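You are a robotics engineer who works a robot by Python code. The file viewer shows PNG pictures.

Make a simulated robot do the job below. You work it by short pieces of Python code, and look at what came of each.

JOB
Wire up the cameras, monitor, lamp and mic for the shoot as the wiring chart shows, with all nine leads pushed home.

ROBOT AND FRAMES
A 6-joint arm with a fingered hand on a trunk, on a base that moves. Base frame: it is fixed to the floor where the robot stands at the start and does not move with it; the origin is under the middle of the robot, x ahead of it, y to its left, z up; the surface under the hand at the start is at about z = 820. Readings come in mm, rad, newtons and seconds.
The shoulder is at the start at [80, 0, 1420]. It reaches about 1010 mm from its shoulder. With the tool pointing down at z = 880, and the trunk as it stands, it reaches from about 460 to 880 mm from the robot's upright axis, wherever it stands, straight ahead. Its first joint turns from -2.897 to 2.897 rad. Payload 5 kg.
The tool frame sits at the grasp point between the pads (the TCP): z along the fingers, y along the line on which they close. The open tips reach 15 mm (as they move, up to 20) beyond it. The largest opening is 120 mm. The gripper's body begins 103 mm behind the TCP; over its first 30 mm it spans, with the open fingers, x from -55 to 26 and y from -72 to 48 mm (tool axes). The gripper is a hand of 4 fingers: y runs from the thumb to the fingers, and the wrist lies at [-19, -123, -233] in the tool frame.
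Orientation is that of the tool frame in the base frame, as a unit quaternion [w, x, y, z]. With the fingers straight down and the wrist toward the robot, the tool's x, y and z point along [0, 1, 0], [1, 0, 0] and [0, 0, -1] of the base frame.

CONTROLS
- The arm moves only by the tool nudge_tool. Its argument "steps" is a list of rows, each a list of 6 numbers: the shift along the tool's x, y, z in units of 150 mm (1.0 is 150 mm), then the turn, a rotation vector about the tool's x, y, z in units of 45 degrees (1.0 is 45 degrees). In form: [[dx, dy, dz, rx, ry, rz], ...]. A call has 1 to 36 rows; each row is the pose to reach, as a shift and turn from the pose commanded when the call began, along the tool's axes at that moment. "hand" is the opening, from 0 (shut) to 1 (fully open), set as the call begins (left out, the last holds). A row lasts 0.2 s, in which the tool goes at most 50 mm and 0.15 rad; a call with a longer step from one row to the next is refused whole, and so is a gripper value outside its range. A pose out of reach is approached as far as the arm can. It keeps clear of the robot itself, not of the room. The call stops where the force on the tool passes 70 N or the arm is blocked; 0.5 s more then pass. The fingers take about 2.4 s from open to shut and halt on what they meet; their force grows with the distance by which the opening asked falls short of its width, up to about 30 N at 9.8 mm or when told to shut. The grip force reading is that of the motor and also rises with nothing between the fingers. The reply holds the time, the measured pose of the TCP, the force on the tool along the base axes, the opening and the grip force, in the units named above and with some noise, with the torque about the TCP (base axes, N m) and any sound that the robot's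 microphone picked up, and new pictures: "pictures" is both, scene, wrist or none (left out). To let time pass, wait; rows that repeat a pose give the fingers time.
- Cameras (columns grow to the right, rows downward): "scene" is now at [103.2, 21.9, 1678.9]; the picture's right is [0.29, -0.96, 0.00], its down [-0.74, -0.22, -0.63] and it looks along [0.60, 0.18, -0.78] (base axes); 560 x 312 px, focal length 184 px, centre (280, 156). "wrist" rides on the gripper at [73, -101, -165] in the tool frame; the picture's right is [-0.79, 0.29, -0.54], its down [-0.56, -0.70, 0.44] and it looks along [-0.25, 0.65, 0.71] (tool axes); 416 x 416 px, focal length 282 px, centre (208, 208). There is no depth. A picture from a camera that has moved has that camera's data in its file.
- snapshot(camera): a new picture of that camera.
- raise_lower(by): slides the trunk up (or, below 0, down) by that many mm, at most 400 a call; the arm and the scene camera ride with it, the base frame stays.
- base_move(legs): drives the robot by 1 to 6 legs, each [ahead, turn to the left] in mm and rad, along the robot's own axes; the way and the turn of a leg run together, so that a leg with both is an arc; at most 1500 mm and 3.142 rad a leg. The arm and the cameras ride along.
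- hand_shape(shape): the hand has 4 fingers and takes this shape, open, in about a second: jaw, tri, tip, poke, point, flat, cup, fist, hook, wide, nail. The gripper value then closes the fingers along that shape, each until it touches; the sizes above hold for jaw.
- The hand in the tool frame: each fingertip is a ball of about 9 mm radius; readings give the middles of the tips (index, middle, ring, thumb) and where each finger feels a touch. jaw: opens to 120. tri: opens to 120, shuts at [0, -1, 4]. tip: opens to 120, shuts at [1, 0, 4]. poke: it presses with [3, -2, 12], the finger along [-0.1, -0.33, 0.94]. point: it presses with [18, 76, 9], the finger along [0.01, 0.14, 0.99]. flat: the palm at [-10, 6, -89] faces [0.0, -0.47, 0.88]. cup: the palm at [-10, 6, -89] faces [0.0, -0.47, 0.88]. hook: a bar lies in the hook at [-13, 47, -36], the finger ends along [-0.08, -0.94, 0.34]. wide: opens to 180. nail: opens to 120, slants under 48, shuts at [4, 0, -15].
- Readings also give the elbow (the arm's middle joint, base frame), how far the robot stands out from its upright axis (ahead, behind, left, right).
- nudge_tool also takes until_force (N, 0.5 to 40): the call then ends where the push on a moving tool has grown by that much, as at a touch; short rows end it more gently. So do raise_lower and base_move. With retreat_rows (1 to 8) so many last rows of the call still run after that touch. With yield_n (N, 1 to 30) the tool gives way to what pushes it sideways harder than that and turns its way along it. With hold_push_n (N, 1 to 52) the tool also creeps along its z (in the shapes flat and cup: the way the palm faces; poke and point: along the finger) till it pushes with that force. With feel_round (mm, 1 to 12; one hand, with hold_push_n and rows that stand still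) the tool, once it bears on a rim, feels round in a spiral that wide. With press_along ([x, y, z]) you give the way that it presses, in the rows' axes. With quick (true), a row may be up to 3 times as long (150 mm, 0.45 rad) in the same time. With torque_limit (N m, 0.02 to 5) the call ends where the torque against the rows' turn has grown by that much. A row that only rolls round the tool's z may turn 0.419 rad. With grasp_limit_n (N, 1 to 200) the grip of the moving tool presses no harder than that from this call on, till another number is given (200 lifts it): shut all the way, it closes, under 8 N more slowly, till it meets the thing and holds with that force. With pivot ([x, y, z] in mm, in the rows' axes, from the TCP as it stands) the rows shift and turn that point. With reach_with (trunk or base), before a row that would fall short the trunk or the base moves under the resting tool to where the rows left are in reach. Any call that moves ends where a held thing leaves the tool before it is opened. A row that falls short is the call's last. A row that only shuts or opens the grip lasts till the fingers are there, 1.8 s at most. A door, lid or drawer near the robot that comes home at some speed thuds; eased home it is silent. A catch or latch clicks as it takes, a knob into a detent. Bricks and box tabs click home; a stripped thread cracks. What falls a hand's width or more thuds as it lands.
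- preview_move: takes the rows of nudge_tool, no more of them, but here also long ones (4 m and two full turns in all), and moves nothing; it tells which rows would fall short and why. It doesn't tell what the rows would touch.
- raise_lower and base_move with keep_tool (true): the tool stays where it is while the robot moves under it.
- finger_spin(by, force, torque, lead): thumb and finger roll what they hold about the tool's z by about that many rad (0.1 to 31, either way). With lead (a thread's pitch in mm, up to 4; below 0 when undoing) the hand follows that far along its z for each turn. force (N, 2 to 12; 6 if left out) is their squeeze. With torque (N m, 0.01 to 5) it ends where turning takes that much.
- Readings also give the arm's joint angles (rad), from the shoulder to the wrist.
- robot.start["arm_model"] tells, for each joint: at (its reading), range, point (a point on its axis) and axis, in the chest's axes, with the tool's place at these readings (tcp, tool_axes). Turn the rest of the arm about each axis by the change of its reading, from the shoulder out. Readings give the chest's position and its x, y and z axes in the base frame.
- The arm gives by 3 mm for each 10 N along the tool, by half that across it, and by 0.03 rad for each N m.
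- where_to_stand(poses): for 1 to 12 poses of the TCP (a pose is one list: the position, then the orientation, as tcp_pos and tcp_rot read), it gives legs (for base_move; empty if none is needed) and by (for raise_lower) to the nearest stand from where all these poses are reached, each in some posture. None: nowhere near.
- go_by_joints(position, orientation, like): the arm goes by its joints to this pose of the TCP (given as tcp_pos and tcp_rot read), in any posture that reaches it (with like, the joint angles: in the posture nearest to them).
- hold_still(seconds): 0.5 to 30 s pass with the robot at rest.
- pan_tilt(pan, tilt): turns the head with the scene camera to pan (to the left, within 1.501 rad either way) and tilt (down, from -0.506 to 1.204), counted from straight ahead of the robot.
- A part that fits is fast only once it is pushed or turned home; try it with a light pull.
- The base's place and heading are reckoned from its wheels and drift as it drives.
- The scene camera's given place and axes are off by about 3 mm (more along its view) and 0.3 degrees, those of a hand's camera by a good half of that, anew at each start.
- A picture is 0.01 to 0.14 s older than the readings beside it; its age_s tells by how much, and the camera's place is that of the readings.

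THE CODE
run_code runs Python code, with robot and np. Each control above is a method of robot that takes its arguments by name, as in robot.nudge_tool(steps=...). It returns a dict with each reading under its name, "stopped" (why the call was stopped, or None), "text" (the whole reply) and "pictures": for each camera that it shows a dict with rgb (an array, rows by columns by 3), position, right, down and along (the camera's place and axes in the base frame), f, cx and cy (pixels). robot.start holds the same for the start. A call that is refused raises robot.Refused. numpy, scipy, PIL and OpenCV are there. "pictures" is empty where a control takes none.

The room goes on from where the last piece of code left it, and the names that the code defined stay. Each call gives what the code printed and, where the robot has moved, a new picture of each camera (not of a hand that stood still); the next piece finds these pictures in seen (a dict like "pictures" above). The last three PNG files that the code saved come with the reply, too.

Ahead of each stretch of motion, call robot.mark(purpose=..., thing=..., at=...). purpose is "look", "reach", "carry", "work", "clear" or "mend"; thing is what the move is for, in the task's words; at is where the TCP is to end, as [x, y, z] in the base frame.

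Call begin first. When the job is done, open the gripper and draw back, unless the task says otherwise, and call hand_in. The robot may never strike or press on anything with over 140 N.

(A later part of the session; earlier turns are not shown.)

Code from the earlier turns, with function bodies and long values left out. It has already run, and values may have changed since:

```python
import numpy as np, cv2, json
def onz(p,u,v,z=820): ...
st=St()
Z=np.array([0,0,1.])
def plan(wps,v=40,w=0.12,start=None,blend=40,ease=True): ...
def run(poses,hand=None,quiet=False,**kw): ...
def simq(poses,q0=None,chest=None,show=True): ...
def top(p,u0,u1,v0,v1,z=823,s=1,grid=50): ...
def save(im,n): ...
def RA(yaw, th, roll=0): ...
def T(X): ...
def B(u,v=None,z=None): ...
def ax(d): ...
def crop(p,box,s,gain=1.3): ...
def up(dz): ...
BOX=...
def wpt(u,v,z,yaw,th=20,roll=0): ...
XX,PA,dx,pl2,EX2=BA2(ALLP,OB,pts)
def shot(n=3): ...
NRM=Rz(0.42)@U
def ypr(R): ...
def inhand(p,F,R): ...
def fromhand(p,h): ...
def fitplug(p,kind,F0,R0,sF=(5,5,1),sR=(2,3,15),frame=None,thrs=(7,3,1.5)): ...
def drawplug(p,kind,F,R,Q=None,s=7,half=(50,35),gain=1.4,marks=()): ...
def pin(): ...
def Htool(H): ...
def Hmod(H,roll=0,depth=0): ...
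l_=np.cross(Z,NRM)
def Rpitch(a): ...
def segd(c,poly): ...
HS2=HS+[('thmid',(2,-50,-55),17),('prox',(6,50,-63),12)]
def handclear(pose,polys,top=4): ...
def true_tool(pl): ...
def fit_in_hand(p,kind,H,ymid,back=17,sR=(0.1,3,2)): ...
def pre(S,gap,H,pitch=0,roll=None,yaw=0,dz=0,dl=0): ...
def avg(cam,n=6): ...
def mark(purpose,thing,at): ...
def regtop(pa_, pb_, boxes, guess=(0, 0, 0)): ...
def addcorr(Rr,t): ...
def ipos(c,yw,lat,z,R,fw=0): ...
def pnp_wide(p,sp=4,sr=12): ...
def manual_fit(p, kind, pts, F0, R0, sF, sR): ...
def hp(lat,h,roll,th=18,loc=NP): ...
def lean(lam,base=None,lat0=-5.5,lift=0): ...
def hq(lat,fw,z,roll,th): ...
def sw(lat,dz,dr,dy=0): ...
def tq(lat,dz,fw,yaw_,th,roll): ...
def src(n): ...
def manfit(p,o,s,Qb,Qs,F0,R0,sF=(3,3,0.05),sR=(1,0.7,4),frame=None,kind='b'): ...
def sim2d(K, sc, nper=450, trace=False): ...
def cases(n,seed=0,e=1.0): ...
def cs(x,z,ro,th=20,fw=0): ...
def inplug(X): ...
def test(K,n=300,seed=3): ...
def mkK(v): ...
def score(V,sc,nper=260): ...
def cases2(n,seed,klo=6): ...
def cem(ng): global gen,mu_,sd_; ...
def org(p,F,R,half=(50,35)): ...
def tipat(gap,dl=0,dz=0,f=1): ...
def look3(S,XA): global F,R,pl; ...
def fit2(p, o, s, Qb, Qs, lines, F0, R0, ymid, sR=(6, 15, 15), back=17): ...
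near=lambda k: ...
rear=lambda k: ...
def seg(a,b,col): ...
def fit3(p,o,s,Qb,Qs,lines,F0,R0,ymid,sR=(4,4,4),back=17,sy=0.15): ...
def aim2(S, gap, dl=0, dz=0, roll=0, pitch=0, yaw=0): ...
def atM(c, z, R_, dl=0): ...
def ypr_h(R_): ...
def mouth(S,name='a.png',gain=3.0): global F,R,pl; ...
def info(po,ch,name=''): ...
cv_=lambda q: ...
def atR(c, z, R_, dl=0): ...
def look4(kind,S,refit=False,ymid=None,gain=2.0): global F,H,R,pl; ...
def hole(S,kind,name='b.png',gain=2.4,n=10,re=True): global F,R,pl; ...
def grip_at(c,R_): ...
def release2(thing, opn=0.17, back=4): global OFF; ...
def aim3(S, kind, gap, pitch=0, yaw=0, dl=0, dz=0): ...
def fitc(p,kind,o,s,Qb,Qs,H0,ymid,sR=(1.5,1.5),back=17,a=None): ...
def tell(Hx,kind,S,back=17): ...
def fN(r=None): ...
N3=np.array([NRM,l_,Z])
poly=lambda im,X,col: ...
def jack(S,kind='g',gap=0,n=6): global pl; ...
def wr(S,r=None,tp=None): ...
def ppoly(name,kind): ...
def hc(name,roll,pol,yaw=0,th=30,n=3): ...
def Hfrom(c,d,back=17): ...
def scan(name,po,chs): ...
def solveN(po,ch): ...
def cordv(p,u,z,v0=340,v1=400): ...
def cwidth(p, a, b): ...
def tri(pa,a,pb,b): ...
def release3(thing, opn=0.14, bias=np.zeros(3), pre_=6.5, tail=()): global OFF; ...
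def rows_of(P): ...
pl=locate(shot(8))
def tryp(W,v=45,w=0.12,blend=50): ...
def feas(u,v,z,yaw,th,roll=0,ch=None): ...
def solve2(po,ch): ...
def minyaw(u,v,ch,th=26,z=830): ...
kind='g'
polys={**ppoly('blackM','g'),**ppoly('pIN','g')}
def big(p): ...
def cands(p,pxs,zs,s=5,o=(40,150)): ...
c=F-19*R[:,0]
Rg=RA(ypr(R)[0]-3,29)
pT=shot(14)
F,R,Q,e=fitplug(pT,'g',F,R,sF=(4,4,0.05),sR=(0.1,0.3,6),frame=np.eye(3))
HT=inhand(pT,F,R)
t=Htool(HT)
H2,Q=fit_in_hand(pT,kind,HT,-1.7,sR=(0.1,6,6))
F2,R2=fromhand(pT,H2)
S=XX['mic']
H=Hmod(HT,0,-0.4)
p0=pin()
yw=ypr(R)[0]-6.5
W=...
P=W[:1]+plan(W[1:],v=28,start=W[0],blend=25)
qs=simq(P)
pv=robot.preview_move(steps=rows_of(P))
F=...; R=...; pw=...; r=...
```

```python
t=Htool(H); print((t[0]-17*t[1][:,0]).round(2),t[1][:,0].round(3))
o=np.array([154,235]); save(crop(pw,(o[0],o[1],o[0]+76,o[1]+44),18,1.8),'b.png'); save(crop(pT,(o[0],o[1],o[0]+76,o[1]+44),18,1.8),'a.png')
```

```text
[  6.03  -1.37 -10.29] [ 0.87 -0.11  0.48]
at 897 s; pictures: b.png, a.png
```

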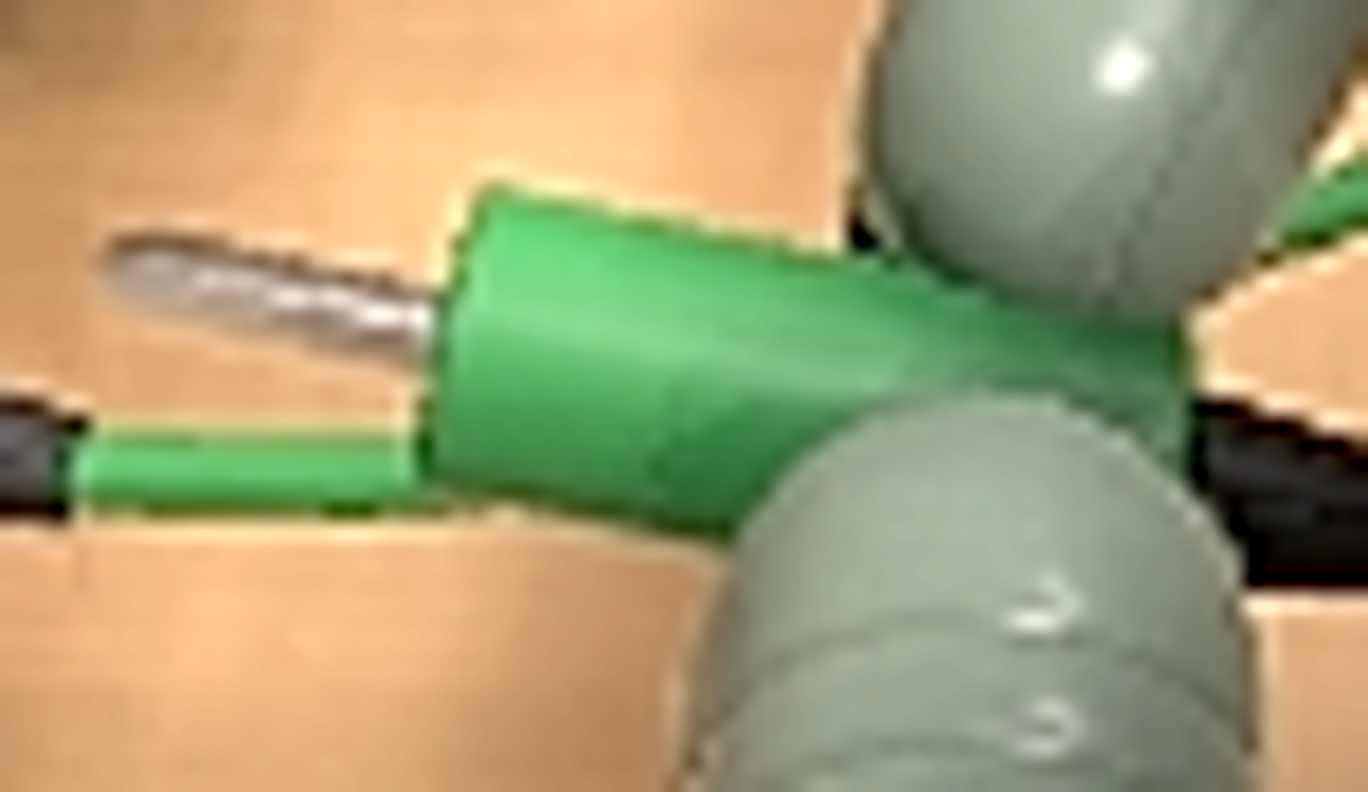

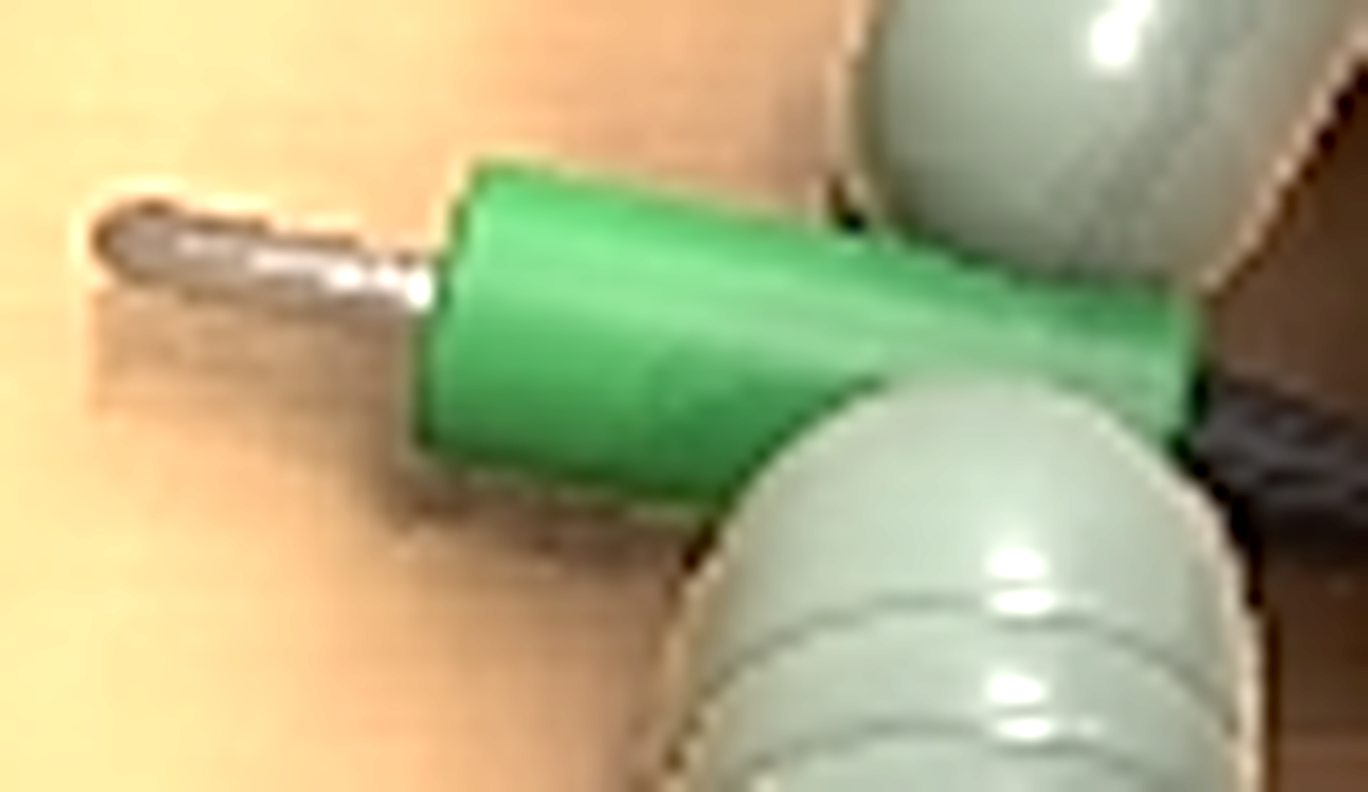

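```python
Qb=[(500,183),(600,203),(700,224),(820,252),(478,200),(448,275),(420,400),(560,512),(640,530),(720,545),(1190,330),(1193,390)]
Qs=[(92,268),(108,240),(108,298),(170,229),(260,247),(340,268),(420,290),(170,315),(260,335),(340,355),(410,372)]
H=fitc(pw,kind,o,18,Qb,Qs,H,-1.4,sR=(5,0.5)); t=Htool(H); print((t[0]-17*t[1][:,0]).round(2),t[1][:,0].round(3))
print(handclear(pre(S,0,H,roll=-2),polys,top=4))
W=[pre(S,50,H,roll=-2,dl=5),pre(S,27,H,roll=-2)]
P=tryp(W,v=22,blend=15)
r=run(P,quiet=True); print(r['width'],r['finger_force'],r['contact_force'])
look4(kind,S)
```

```text
res [ 0.   0.1  0.  -0.1 -0.2  0.1  0.2 -0.2 -0.1 -0.2  0.1  0.8  0.4  0.1
  0.2 -0.   0.  -0.2 -0.5 -0.2 -0.1  0.1  0.2] x [-0.02  0.02 -1.76 -0.5   0.23 -0.02 -0.12]
[ 5.08 -1.38 -8.64] [ 0.88 -0.12  0.47]
[(9, 'thk', 'mic'), (13, 'dip', 'blackM'), (15, 'dip', 'blackMb'), (16, 'thk', 'shelfb')]
n 5 worst 0.0 qend [-0.65, 0.71, 0.0, 1.03, -0.83, -1.86, 2.32] maxstep 0.06
q5min -1.92 q3 1.03 1.17 q6 2.33
clear [('thk', 'low', 32, 4), ('thk', 'shelfb', 35, 4), ('thk', 'mic', 36, 4), ('dip', 'low', 41, 4)]
every row is in reach
4.3 4.0 [-0.2, -0.5, -0.5]
pnp n 9 med err 0.23 x [-0.18 -0.04 -0.06 -1.63  1.29 -0.53]
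plug [877.2 642.1 922. ] [ 0.45 -0.21 -2.17] tip to go: along 15.5 left 1.1 up 2.3
at 899 s; pictures: scene, wrist, a.png
```

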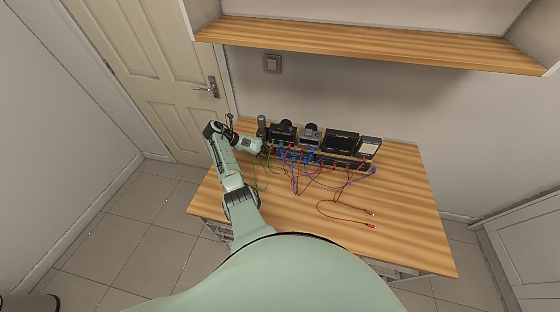

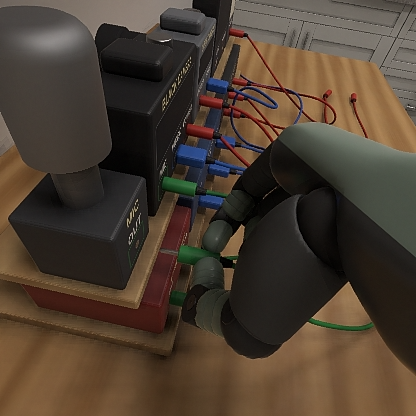

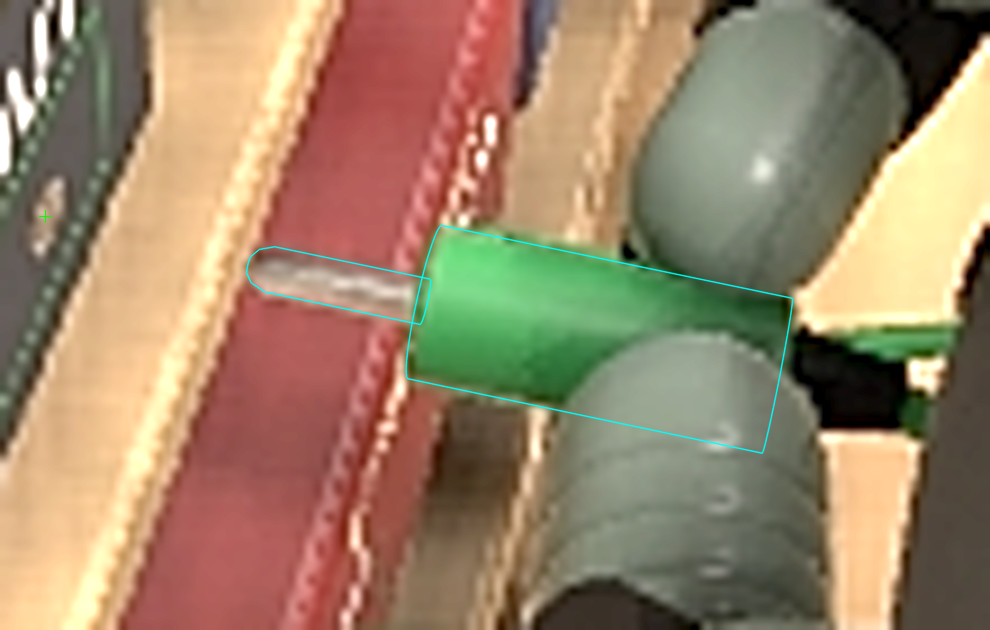

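```python
tp,tR=true_tool(pl); print('cp-true',(N3@(st.cp-tp)).round(1),'cp-p',(N3@(st.cp-st.p)).round(1))
po=aim3(S,kind,3.4)
mark('work','green plug into MIC OUT',po[0]+17*NRM)
r=run(plan([po],v=7,w=0.03),until_force=3,quiet=True); print(fN(),r['width'],r['finger_force'])
o2=hole(S,kind,n=14); tp,tR=true_tool(pl); print('cp-true',(N3@(st.cp-tp)).round(1),'cp-p',(N3@(st.cp-st.p)).round(1))
praw=shot(14); Fr_,Rr_=fromhand(praw,H); print('by readings alone',(N3@(S-Fr_-13.8*Rr_[:,0])).round(1))
```

```text
cp-true [2.4 1.2 2.1] cp-p [-0.9  0.8 -0. ]
[1.1 0.2 0.2] 4.4 3.8
pnp n 6 med err 0.42 x [-0.34 -0.31 -0.04  0.54  1.18  0.39]
[ 0.49 -0.17 -2.09] tip to go: along 2.5 left -0.2 up -0.2
cp-true [1.5 1.  1.8] cp-p [-0.3 -0.4  0.7]
by readings alone [ 2.  -0.4 -0.5]
at 900 s; pictures: scene, wrist, b.png
```

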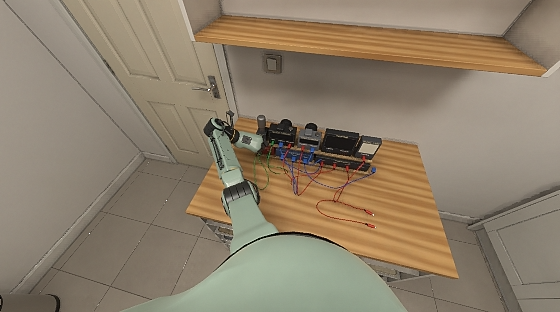

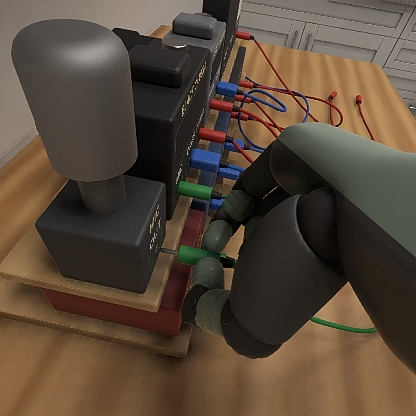

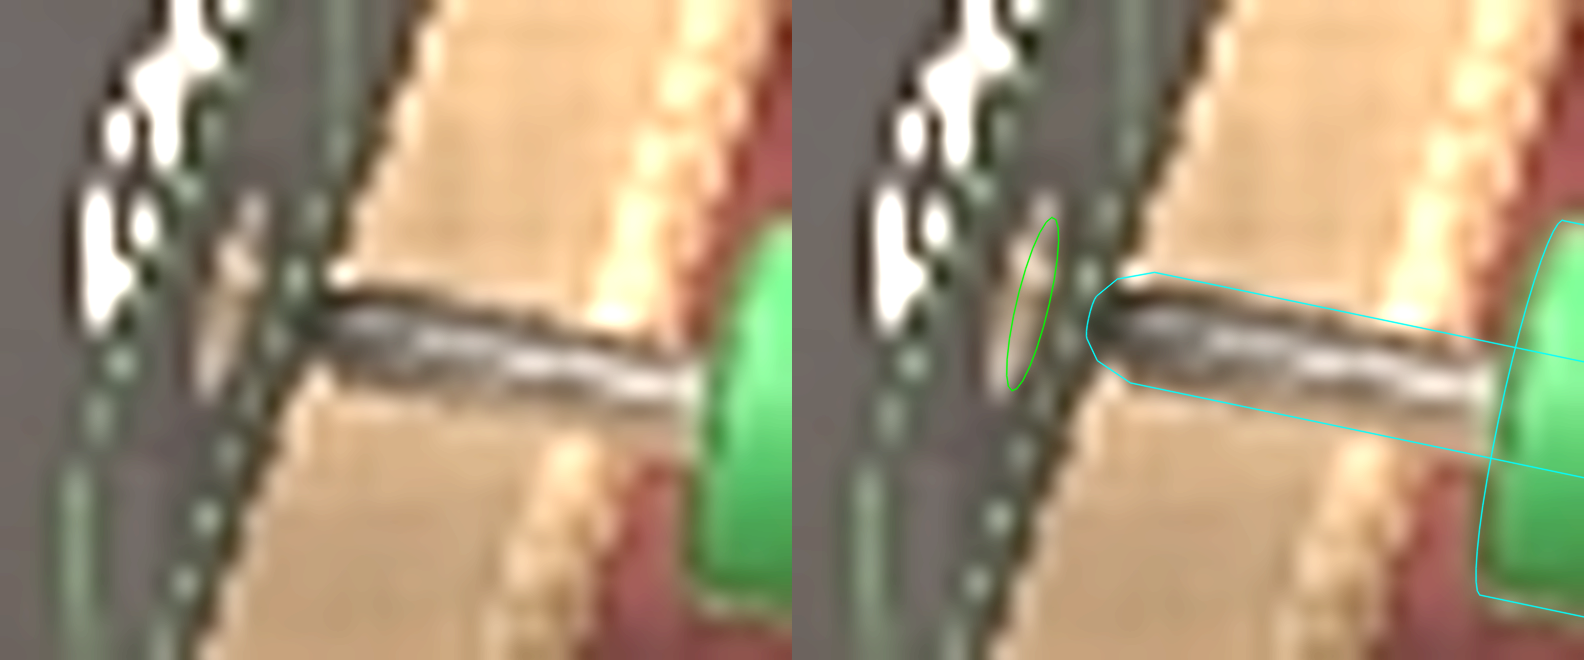

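```python
b0=st.cp-0.3*l_+0.1*Z
r=run([(b0+x*NRM,st.cR) for x in (0.6,1.5,2.4,3.3,4.2,5.2,6.2)],until_force=2.2,quiet=True); print(fN(),r['width'],r['finger_force'],(st.cp-b0)@NRM,T(st.p))
o2=hole(S,kind); save(crop(pl,(154,235,154+76,235+44),18,1.8),'a.png')
```

```text
[-1.3 -1.2 -0.2] 4.6 4.0 6.199999999999967 [881.84 642.13 915.8 ]
pnp n 6 med err 0.21 x [-0.24  0.09 -0.27  2.36  1.94  2.51]
[ 0.54 -0.13 -2.01] tip to go: along -2.7 left -0.0 up -0.2
at 901 s; pictures: scene, wrist, b.png, a.png
```

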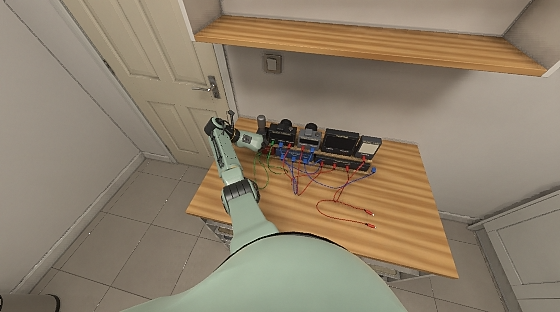

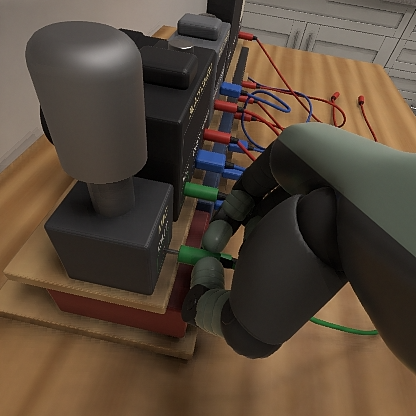

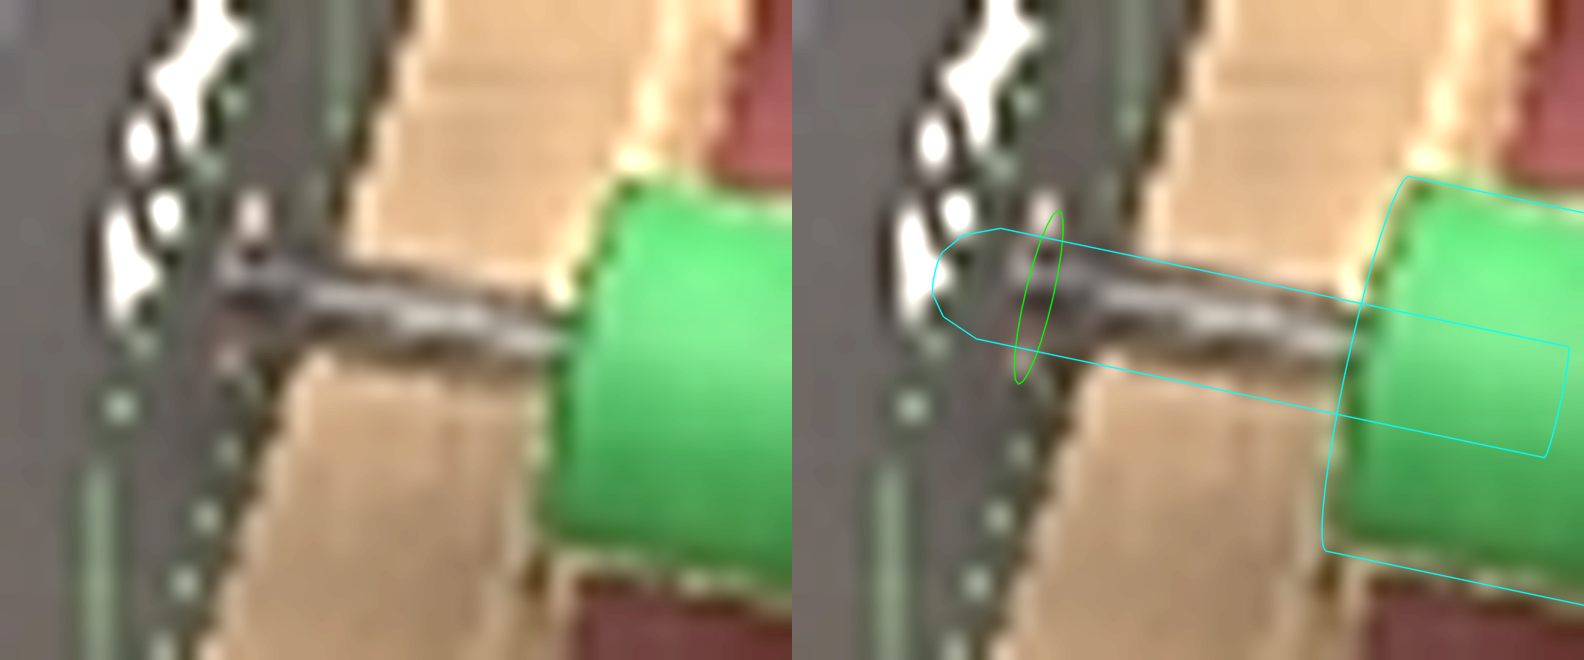

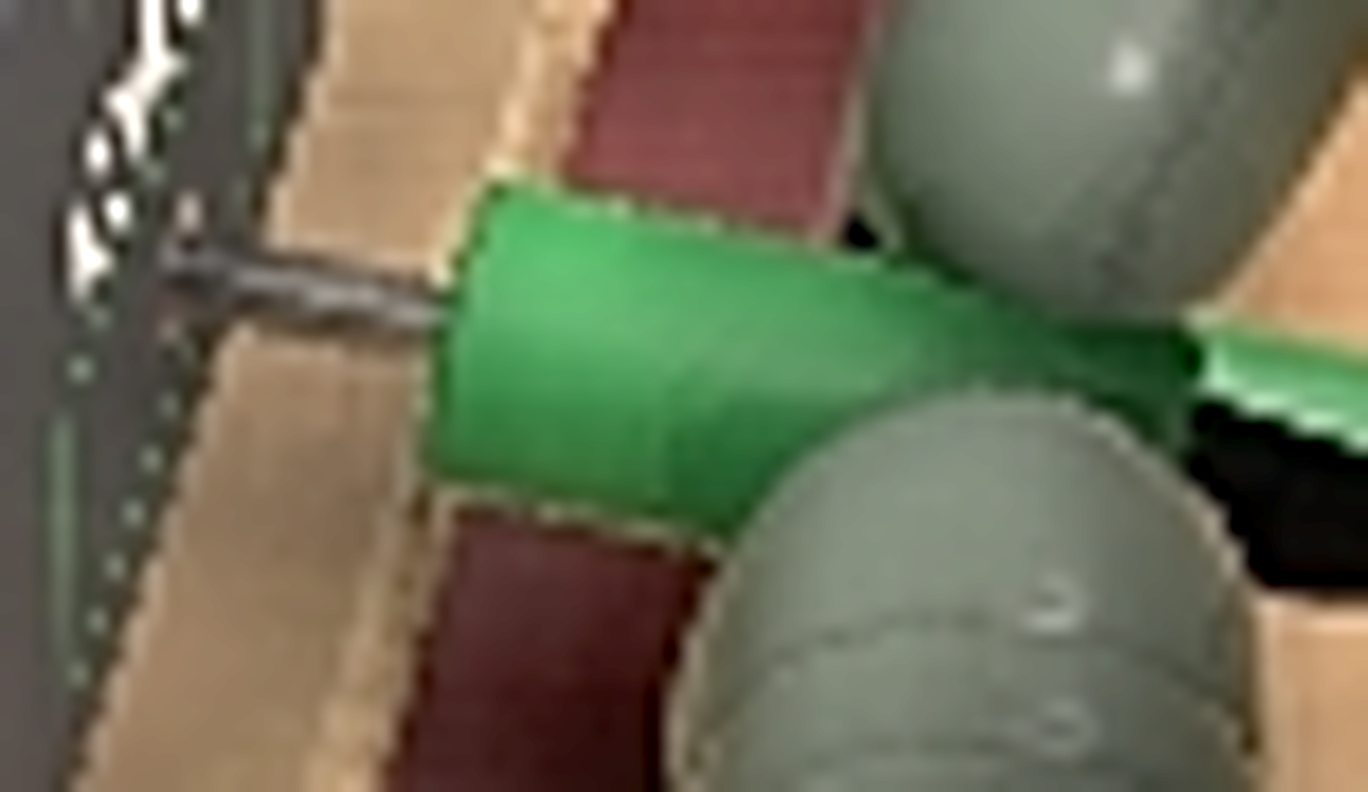

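```python
b1=st.cp.copy(); bias=1.5*l_+3.5*Z
r=run([(b1+bias*t,st.cR) for t in np.linspace(0.05,1,10)],hand=0,grasp_limit_n=200,hold_push_n=20,press_along=ax(NRM),quiet=True)
print(fN(),r['width'],r['finger_force'],(N3@(st.p-b1)).round(1))
print([l for l in r['text'].split('\n') if 'heard' in l])
jack(S,kind); print(wr(S))
```

```text
[-16.1  -0.7  -5.5] 1.9 30.0 [13.8 -1.  -1.4]
['heard: snap']
pnp n 2 med err 0.29 x [ 0.35  0.03 -0.13 22.75 -1.06  2.06]
touch [[-14.4, 1.4, -4.1], None, None, [-14.4, 13.2, -1.8]] BM [-17.6   8.3   3.5]
(array([-16.1,  -0.7,  -5.5]), array([-48., -69., 145.]))
at 904 s; pictures: scene, wrist, a.png
```

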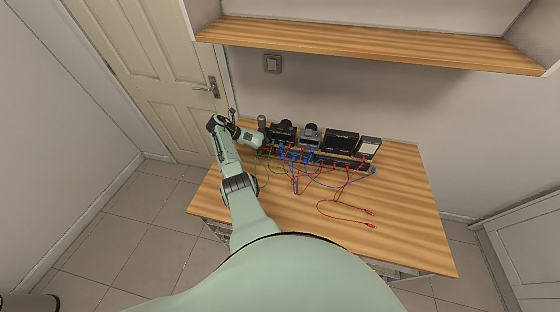

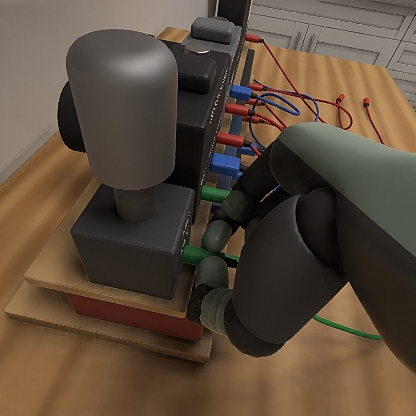

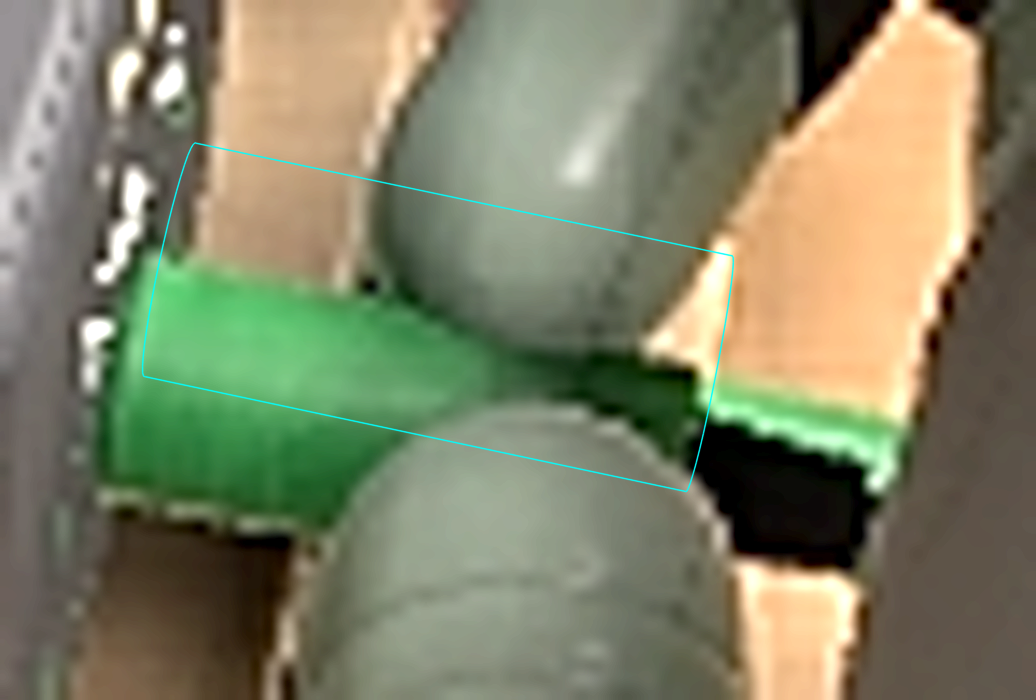

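```python
release3('green plug in MIC OUT',bias=0.5*l_+2.5*Z,tail=[-36*NRM+30*Z+3*l_])
SC=avg('scene',6); save(top(SC,480,960,-150,850,s=1.4),'b.png'); pw=shot(4); save(crop(pw,(0,0,416,416),2,1.4),'c.png'); print(pin(),T(st.chest[0]),st.q.round(2)); print([l for l in st.r['text'].split('\n') if 'reach' in l])
```

```text
resync [-4.4 -1.3 -2.6] force [1.4, 0.6, -0.5] None
[851.99 646.62 961.43] [ 172.33  383.53 1371.2 ] [-0.66  0.72  0.    1.11 -0.86 -1.93  2.26]
[]
at 906 s; pictures: scene, wrist, b.png, c.png
```

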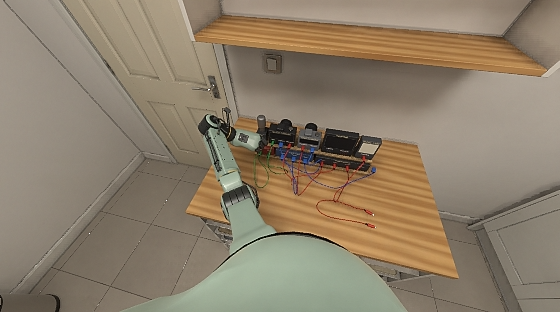

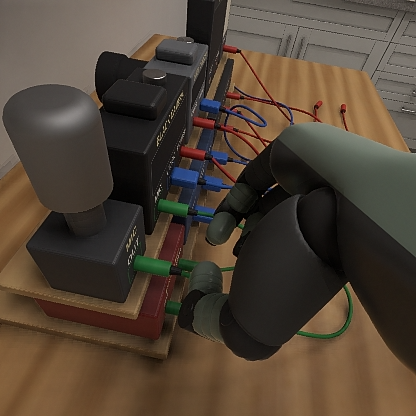

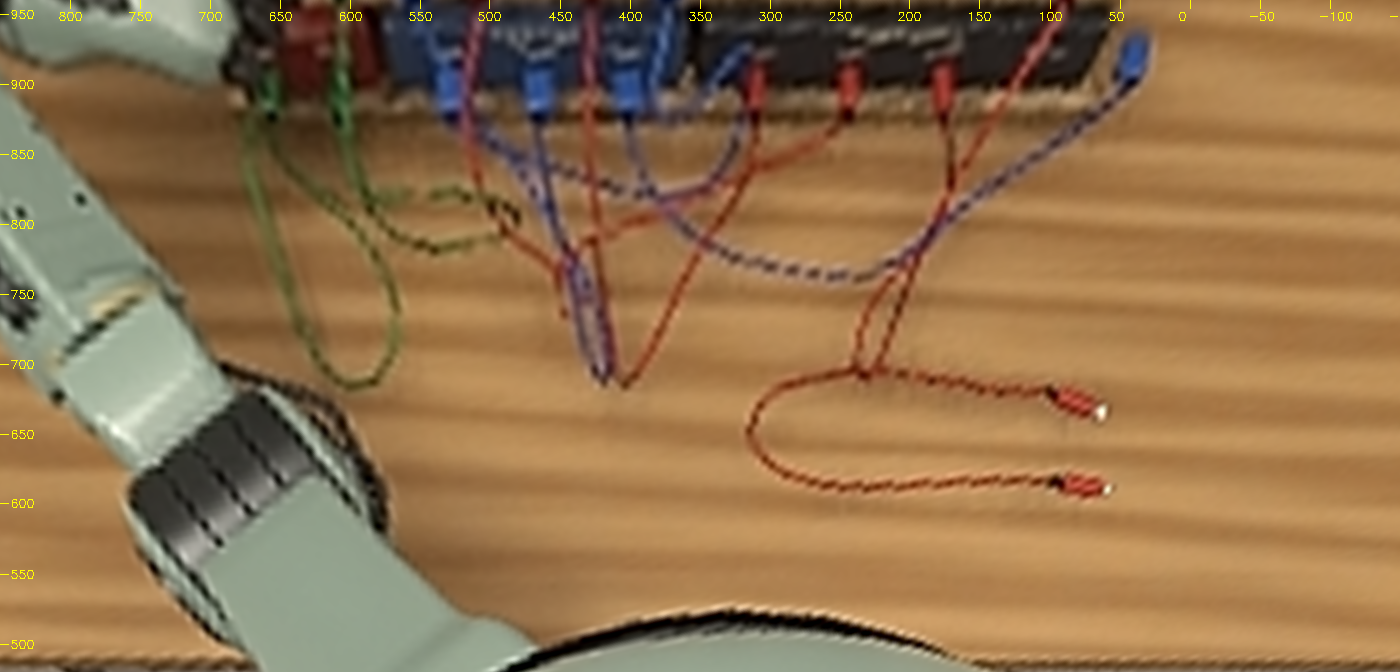

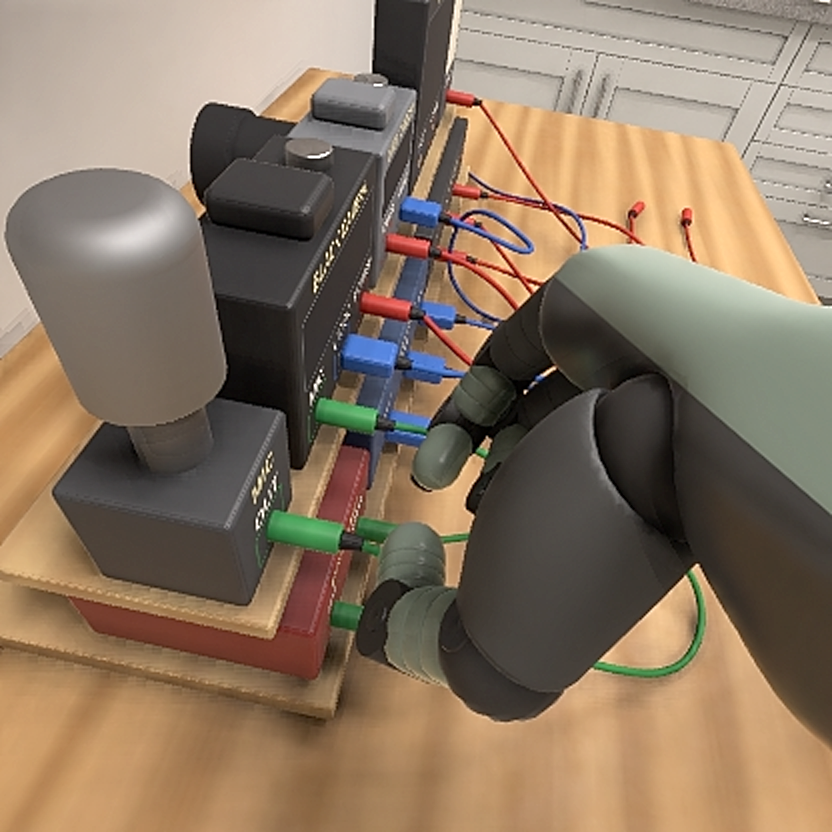

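```python
print(BOX); print([(n,c,r_) for n,c,r_ in HS2])
chs=[(z,up(z-st.chest[0][2])) for z in (1440,1410,1371,1330,1290)]
for yaw in (30,45,60,75):
    for th in (20,30):
        po=wpt(915,38,843,yaw,th); scan('yaw %d th %d'%(yaw,th),po,chs); print('     ',handclear(po,ppoly('lamp','r'),top=4))
for yaw in (-5,-25): scan('pick',wpt(855,0,833,yaw,33),chs)
scan('monV',wpt(891,291,926,0,33),chs); scan('r8',wpt(612,75,830,-92,26),chs)
```

```text
{'table': (488, 1163, -226, 889, 780, 820), 'board': (872, 1050, 68, 687, 820, 839), 'low': (882, 1010, 80, 682, 820, 901), 'shelfb': (897, 1010, 68, 684, 900, 912), 'lamp': (912, 952, 83, 167, 912, 1032), 'mon': (909, 955, 180, 338, 912, 1040), 'grey': (907, 1010, 350, 465, 912, 1012), 'black': (905, 1030, 475, 620, 912, 1022), 'mic': (905, 965, 632, 685, 912, 1068), 'wshelf': (900, 1180, -230, 890, 1350, 2000), 'wall': (1172, 1300, -2000, 2000, 0, 2500)}
[('cam', (73, -101, -165), 20), ('bracket', (35, -95, -178), 14), ('wrist', (-19, -123, -233), 50), ('cuff', (-19, -85, -182), 40), ('palm', (-15, -45, -130), 42), ('palm2', (-15, 10, -105), 42), ('mcp', (8, 45, -78), 16), ('mcp3', (-38, 45, -78), 16), ('thumbb', (0, -50, -85), 24), ('thk', (3, -45, -26), 12), ('dip', (4, 40, -26), 10), ('pip', (5, 54, -48), 11), ('ring', (-36, 25, -40), 10), ('ringp', (-36, 45, -45), 11), ('thmid', (2, -50, -55), 17), ('prox', (6, 50, -63), 12)]
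yaw 30 th 20 1440:[0.82, -0.71, 0.72] 1410:[0.95, -0.82, 0.7] 1371:[1.09, -0.94, 0.68] 1330:[1.2, -1.06, 0.67] 1290:[1.29, -1.16, 0.66]
      [(-9, 'thmid', 'low'), (-7, 'thk', 'low'), (-4, 'thumbb', 'low'), (1, 'thk', 'board')]
yaw 30 th 30 1440:[0.84, -0.6, 0.6] 1410:[0.97, -0.71, 0.62] 1371:[1.11, -0.83, 0.64] 1330:[1.23, -0.95, 0.65] 1290:[1.33, -1.06, 0.66]
      [(-6, 'thk', 'low'), (-3, 'thmid', 'low'), (0, 'thk', 'board'), (6, 'thumbb', 'low')]
yaw 45 th 20 1440:[0.73, -0.69, 0.21] 1410:[0.88, -0.8, 0.24] 1371:[1.02, -0.93, 0.28] 1330:[1.14, -1.04, 0.3] 1290:[1.24, -1.15, 0.32]
      [(1, 'thk', 'board'), (1, 'thk', 'low'), (4, 'thmid', 'low'), (10, 'thumbb', 'low')]
yaw 45 th 30 1440:[0.66, -0.63, 0.02] 1410:[0.83, -0.74, 0.11] 1371:[0.99, -0.86, 0.19] 1330:[1.12, -0.98, 0.25] 1290:[1.22, -1.08, 0.29]
      [(1, 'thk', 'board'), (2, 'thk', 'low'), (10, 'thmid', 'low'), (14, 'ring', 'table')]
yaw 60 th 20 1440:[0.46, -0.68, -0.32] 1410:[0.69, -0.82, -0.21] 1371:[0.87, -0.95, -0.12] 1330:[1.01, -1.07, -0.06] 1290:[1.11, -1.17, -0.02]
      [(5, 'thk', 'board'), (12, 'thk', 'low'), (18, 'thmid', 'low'), (20, 'thk', 'table')]
yaw 60 th 30 1440:None 1410:[0.5, -0.79, -0.39] 1371:[0.75, -0.93, -0.23] 1330:[0.92, -1.05, -0.13] 1290:[1.04, -1.14, -0.06]
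      [(5, 'thk', 'board'), (14, 'ring', 'table'), (14, 'thk', 'low'), (17, 'ringp', 'table')]
yaw 75 th 20 1440:None 1410:None 1371:[0.57, -0.98, -0.53] 1330:[0.77, -1.11, -0.42] 1290:[0.9, -1.22, -0.35]
      [(14, 'thk', 'board'), (20, 'thk', 'table'), (22, 'ring', 'table'), (23, 'dip', 'table')]
yaw 75 th 30 1440:None 1410:None 1371:None 1330:[0.52, -1.08, -0.53] 1290:[0.73, -1.2, -0.41]
      [(14, 'ring', 'table'), (15, 'thk', 'board'), (17, 'ringp', 'table'), (19, 'thk', 'table')]
pick 1440:[1.0, -0.77, 1.66] 1410:[1.12, -0.85, 1.59] 1371:[1.25, -0.96, 1.51] 1330:[1.36, -1.06, 1.45] 1290:[1.46, -1.16, 1.39]
pick 1440:[0.78, -1.0, 2.17] 1410:[0.93, -1.08, 2.07] 1371:[1.08, -1.17, 1.97] 1330:[1.21, -1.26, 1.88] 1290:[1.31, -1.35, 1.81]
monV 1440:[1.46, -1.31, 1.85] 1410:[1.54, -1.38, 1.79] 1371:[1.62, -1.46, 1.72] 1330:[1.7, -1.54, 1.65] 1290:[1.76, -1.62, 1.59]
r8 1440:[1.11, -1.97, 2.83] 1410:None 1371:None 1330:None 1290:None
at 906 s; pictures: none, as the robot has not moved
```

```python
W=[wpt(790,635,972,-2,32,-2),wpt(745,480,965,0,32),wpt(765,235,945,0,30)]
P=tryp(W,v=48)
pv=robot.preview_move(steps=rows_of(P))
if pv['text'].startswith('every'):
    mark('reach','blue plug for MONITOR VIDEO',wpt(860,70,850,0,30)[0])
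    r=run(P,hand=0.16,quiet=True); print(pin())
    pw0=shot(8); pw,x_=pnp_wide(pw0); print((true_tool(pw)[0]-true_tool(pw0)[0]).round(1)); save(crop(pw,(0,0,416,416),2,1.5),'a.png'); save(crop(pw,(60,40,300,240),5,1.5),'b.png')
    SC=avg('scene',6); save(top(SC,560,960,-100,400,s=2.4),'c.png')
```

```text
n 11 worst 0.0 qend [0.09, 0.1, 0.0, 2.04, -0.61, -1.57, 1.49] maxstep 0.27
q5min -1.98 q3 1.26 2.07 q6 2.2
clear [('thk', 'mic', 66, 0), ('dip', 'black', 74, 0), ('thk', 'low', 78, 0), ('dip', 'mic', 79, 0)]
every row is in reach
[767.1  232.95 942.88]
wide 14 0.14 [-1.68  0.03 -0.21  3.    1.32  3.15]
[-1.5  1.  -0.8]
at 908 s; pictures: scene, wrist, a.png, b.png, c.png
```

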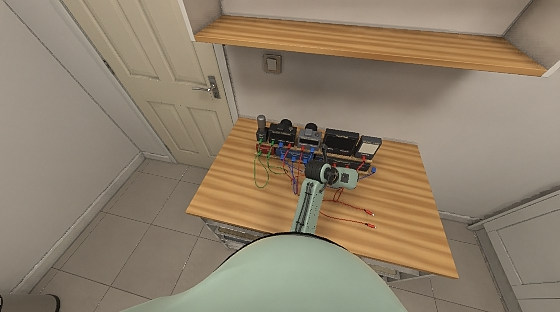

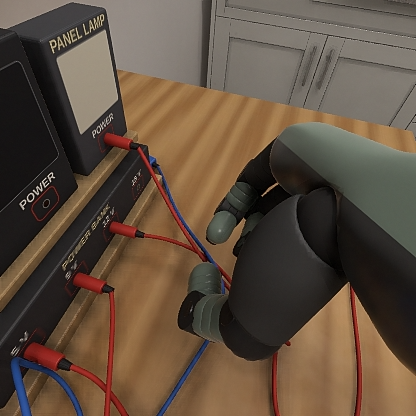

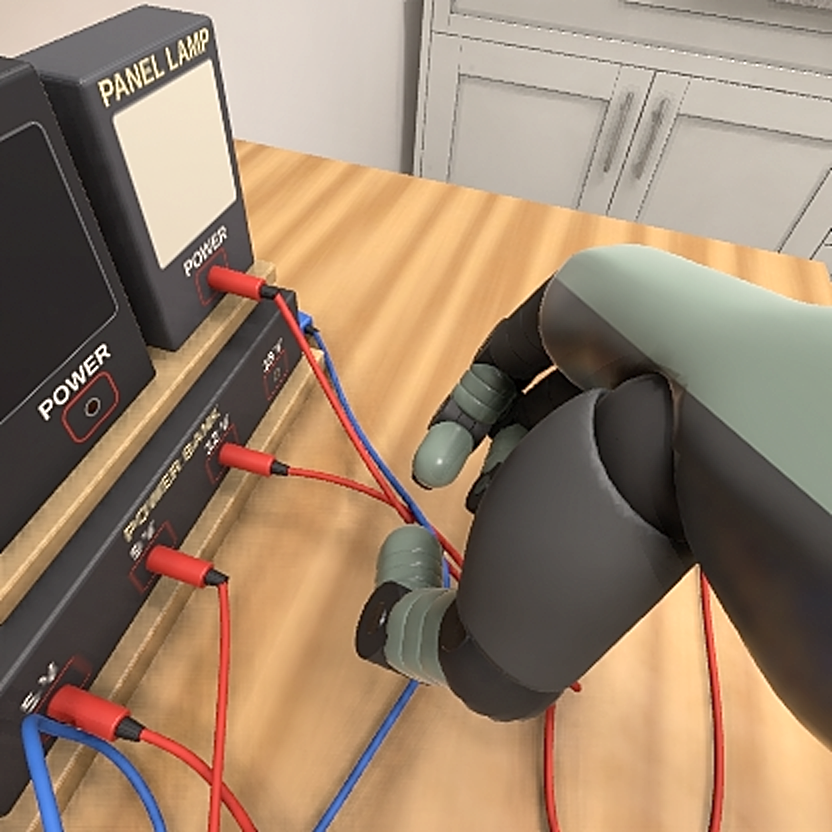

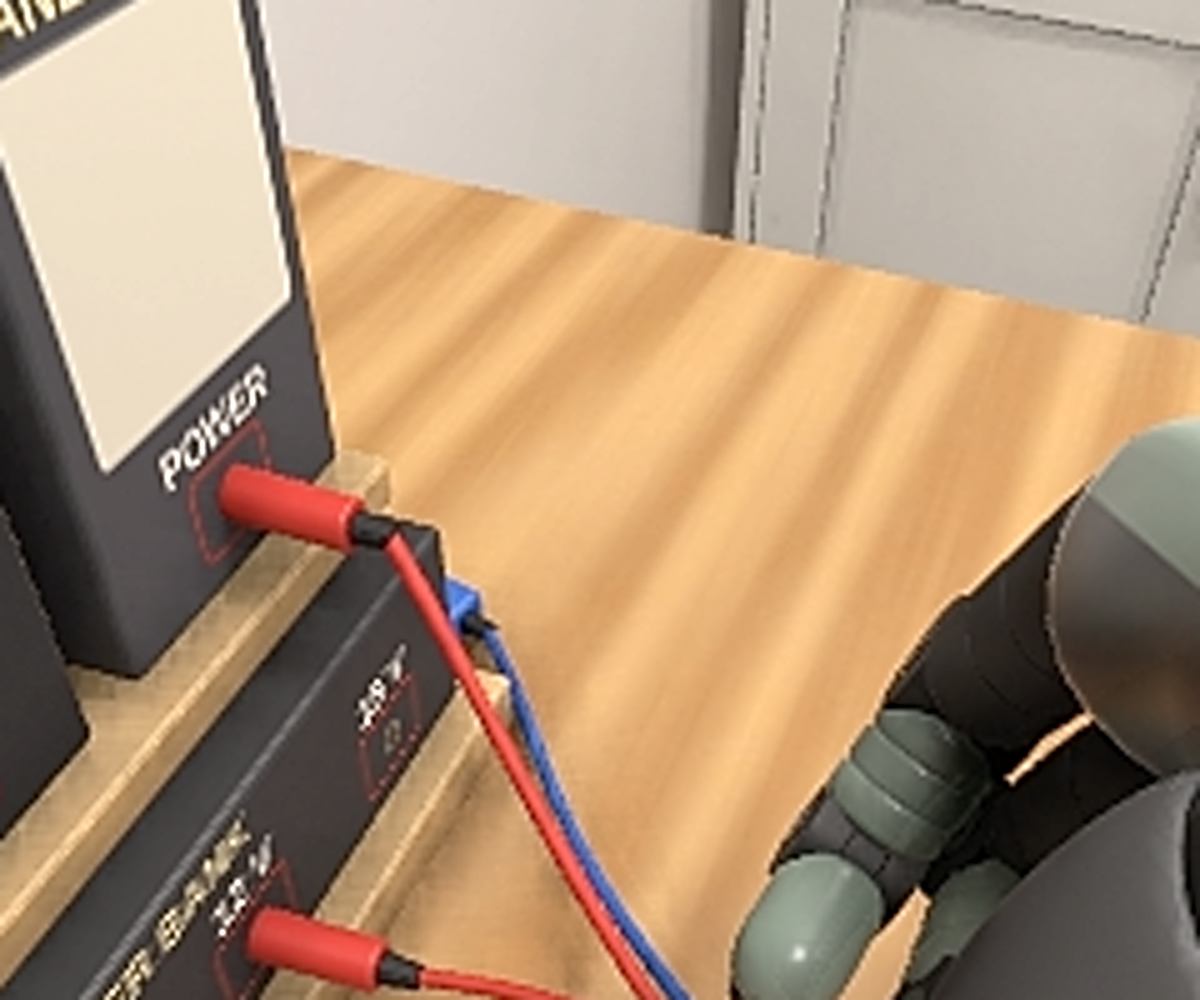

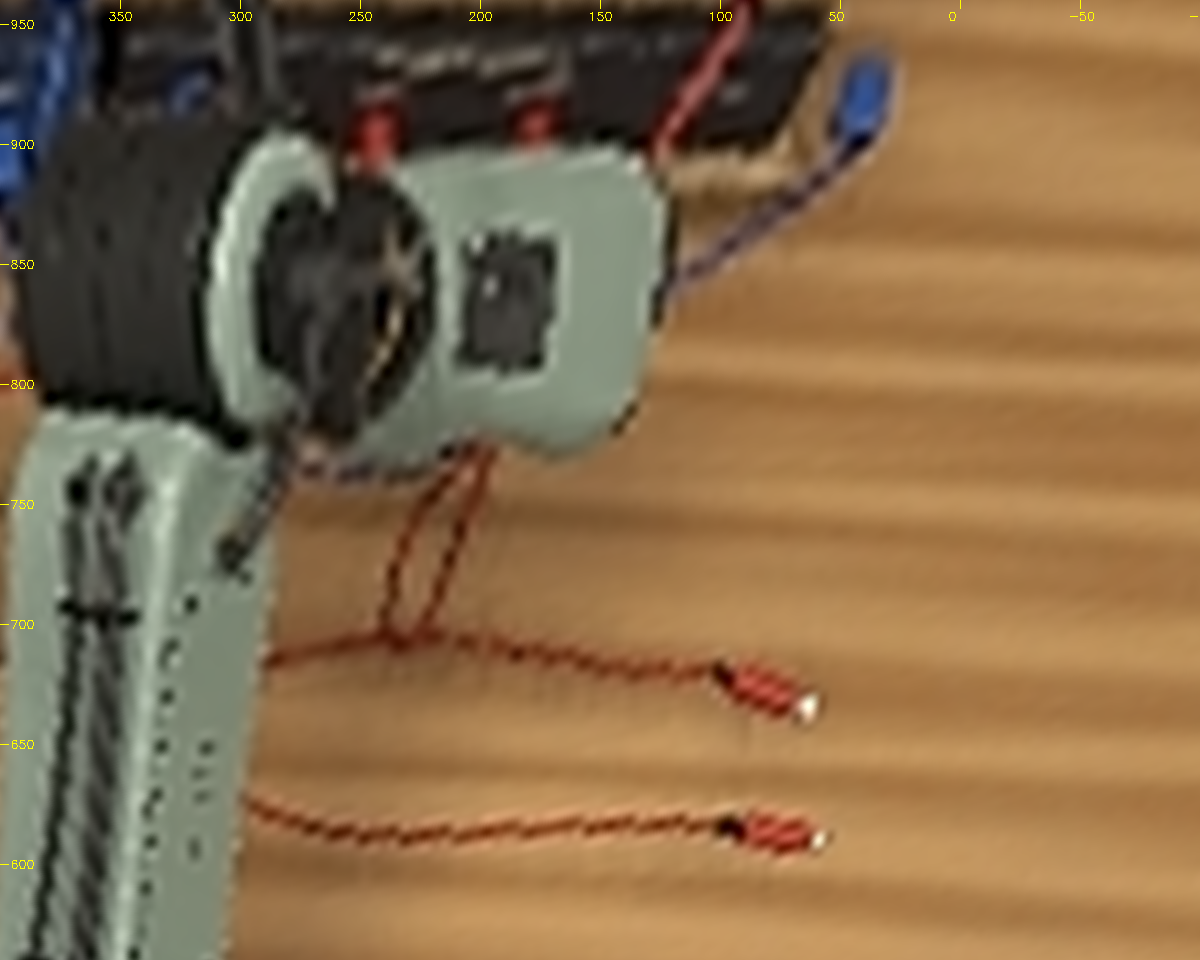

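```python
scp=T(SC['position'])
def curve3(p,pxs,s,o,poly):
    out=[]; poly=np.array(poly,float)
    for px in pxs:
        uv=np.array(px)/s+o; best=None
        for z in np.arange(821,935,0.5):
            X=T(onz(p,uv[0],uv[1],z)); Y=scp+(X-scp)*(823-scp[2])/(z-scp[2]); d=segd(np.r_[Y[:2],0],np.c_[poly,np.zeros(len(poly))])
            if best is None or d<best[0]: best=(d,X)
        out.append(best[1]); print(px,best[1].round(),round(best[0],1))
    return np.array(out)
blue=curve3(pw,((495,640),(520,700),(545,770),(580,850),(630,925),(680,995)),5,(60,40),((900,42),(877,68),(860,90),(840,120),(805,170),(790,187),(770,215)))
lampc=curve3(pw,((392,545),(440,630),(490,730),(545,830),(600,920),(640,990)),5,(60,40),((960,82),(925,108),(890,128),(850,153),(815,175),(780,197),(700,222)))
for n in ('12V','9V'):
    X=T(XX[n]-20*NRM); print(n,(scp+(X-scp)*(823-scp[2])/(X[2]-scp[2])).round())
```

```text
(495, 640) [890.  50. 830.] 0.1
(520, 700) [875.  69. 828.] 0.1
(545, 770) [859.  90. 826.] 0.0
(580, 850) [838. 118. 832.] 0.1
(630, 925) [815. 144. 842.] 0.0
(680, 995) [796. 165. 852.] 0.0
(392, 545) [876. 122. 918.] 0.2
(440, 630) [859. 136. 912.] 0.1
(490, 730) [845. 147. 898.] 0.1
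(545, 830) [829. 158. 886.] 0.0
(600, 920) [812. 169. 876.] 0.1
(640, 990) [801. 178. 868.] 0.1
12V [891. 174. 823.]
9V [890. 241. 823.]
at 908 s; pictures: none, as the robot has not moved
```

```python
IT=np.array([6,36,2.])
def ipt(u,v,z,yaw,th,roll): 
    R_=RA(yaw,th,roll); return (B(u,v,z)-R_@IT,R_)
HSo=HS2[:9]+[('thk',(3,-60,-25),12),('thtip',(0,-37,2),9),('dip',(6,50,-20),10),('pip',(6,60,-46),11),('ring',(-36,25,-40),10),('ringp',(-36,45,-45),11),('thmid',(2,-60,-55),17),('prox',(6,55,-63),12)]
def hco(po,polys={},top=5):
    global HS2
    s=HS2; HS2=HSo; o=handclear(po,polys,top); HS2=s; return o
pol={**ppoly('lamp','r'),'lampc':(lampc,2),'blue':(blue,2)}
for a in ((55,22,10),(65,20,10),(60,15,10),(60,25,12),(70,20,10),(50,25,15)):
    po=ipt(897,56,833,*a); scan(str(a),po,[(0,st.chest)]); print('   ',hco(po,pol),T(po[0]+po[1]@[0,-37,2]).round())
```

```text
(55, 22, 10) 0:[1.15, -1.24, 0.11]
    [(12, 'thtip', 'blue'), (14, 'thtip', 'table'), (17, 'dip', 'blue'), (21, 'dip', 'board'), (21, 'dip', 'table')] [835.  93. 843.]
(65, 20, 10) 0:[1.04, -1.27, -0.11]
    [(15, 'thtip', 'table'), (18, 'dip', 'blue'), (19, 'dip', 'board'), (21, 'dip', 'table'), (22, 'thtip', 'blue')] [829.  81. 844.]
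(60, 15, 10) 0:[1.13, -1.28, 0.01]
    [(15, 'thtip', 'table'), (17, 'thtip', 'blue'), (18, 'dip', 'blue'), (19, 'dip', 'board'), (20, 'palm2', 'shelfb')] [832.  87. 844.]
(60, 25, 12) 0:[1.04, -1.27, 0.0]
    [(17, 'dip', 'blue'), (17, 'thtip', 'table'), (18, 'thtip', 'blue'), (20, 'dip', 'table'), (21, 'dip', 'board')] [832.  87. 846.]
(70, 20, 10) 0:[0.97, -1.28, -0.21]
    [(15, 'thtip', 'table'), (18, 'dip', 'blue'), (18, 'dip', 'board'), (21, 'dip', 'table'), (27, 'dip', 'low')] [827.  75. 844.]
(50, 25, 15) 0:[1.11, -1.28, 0.24]
    [(12, 'thtip', 'blue'), (16, 'dip', 'blue'), (19, 'dip', 'table'), (20, 'thtip', 'table'), (23, 'dip', 'board')] [839.  98. 849.]
at 908 s; pictures: none, as the robot has not moved
```

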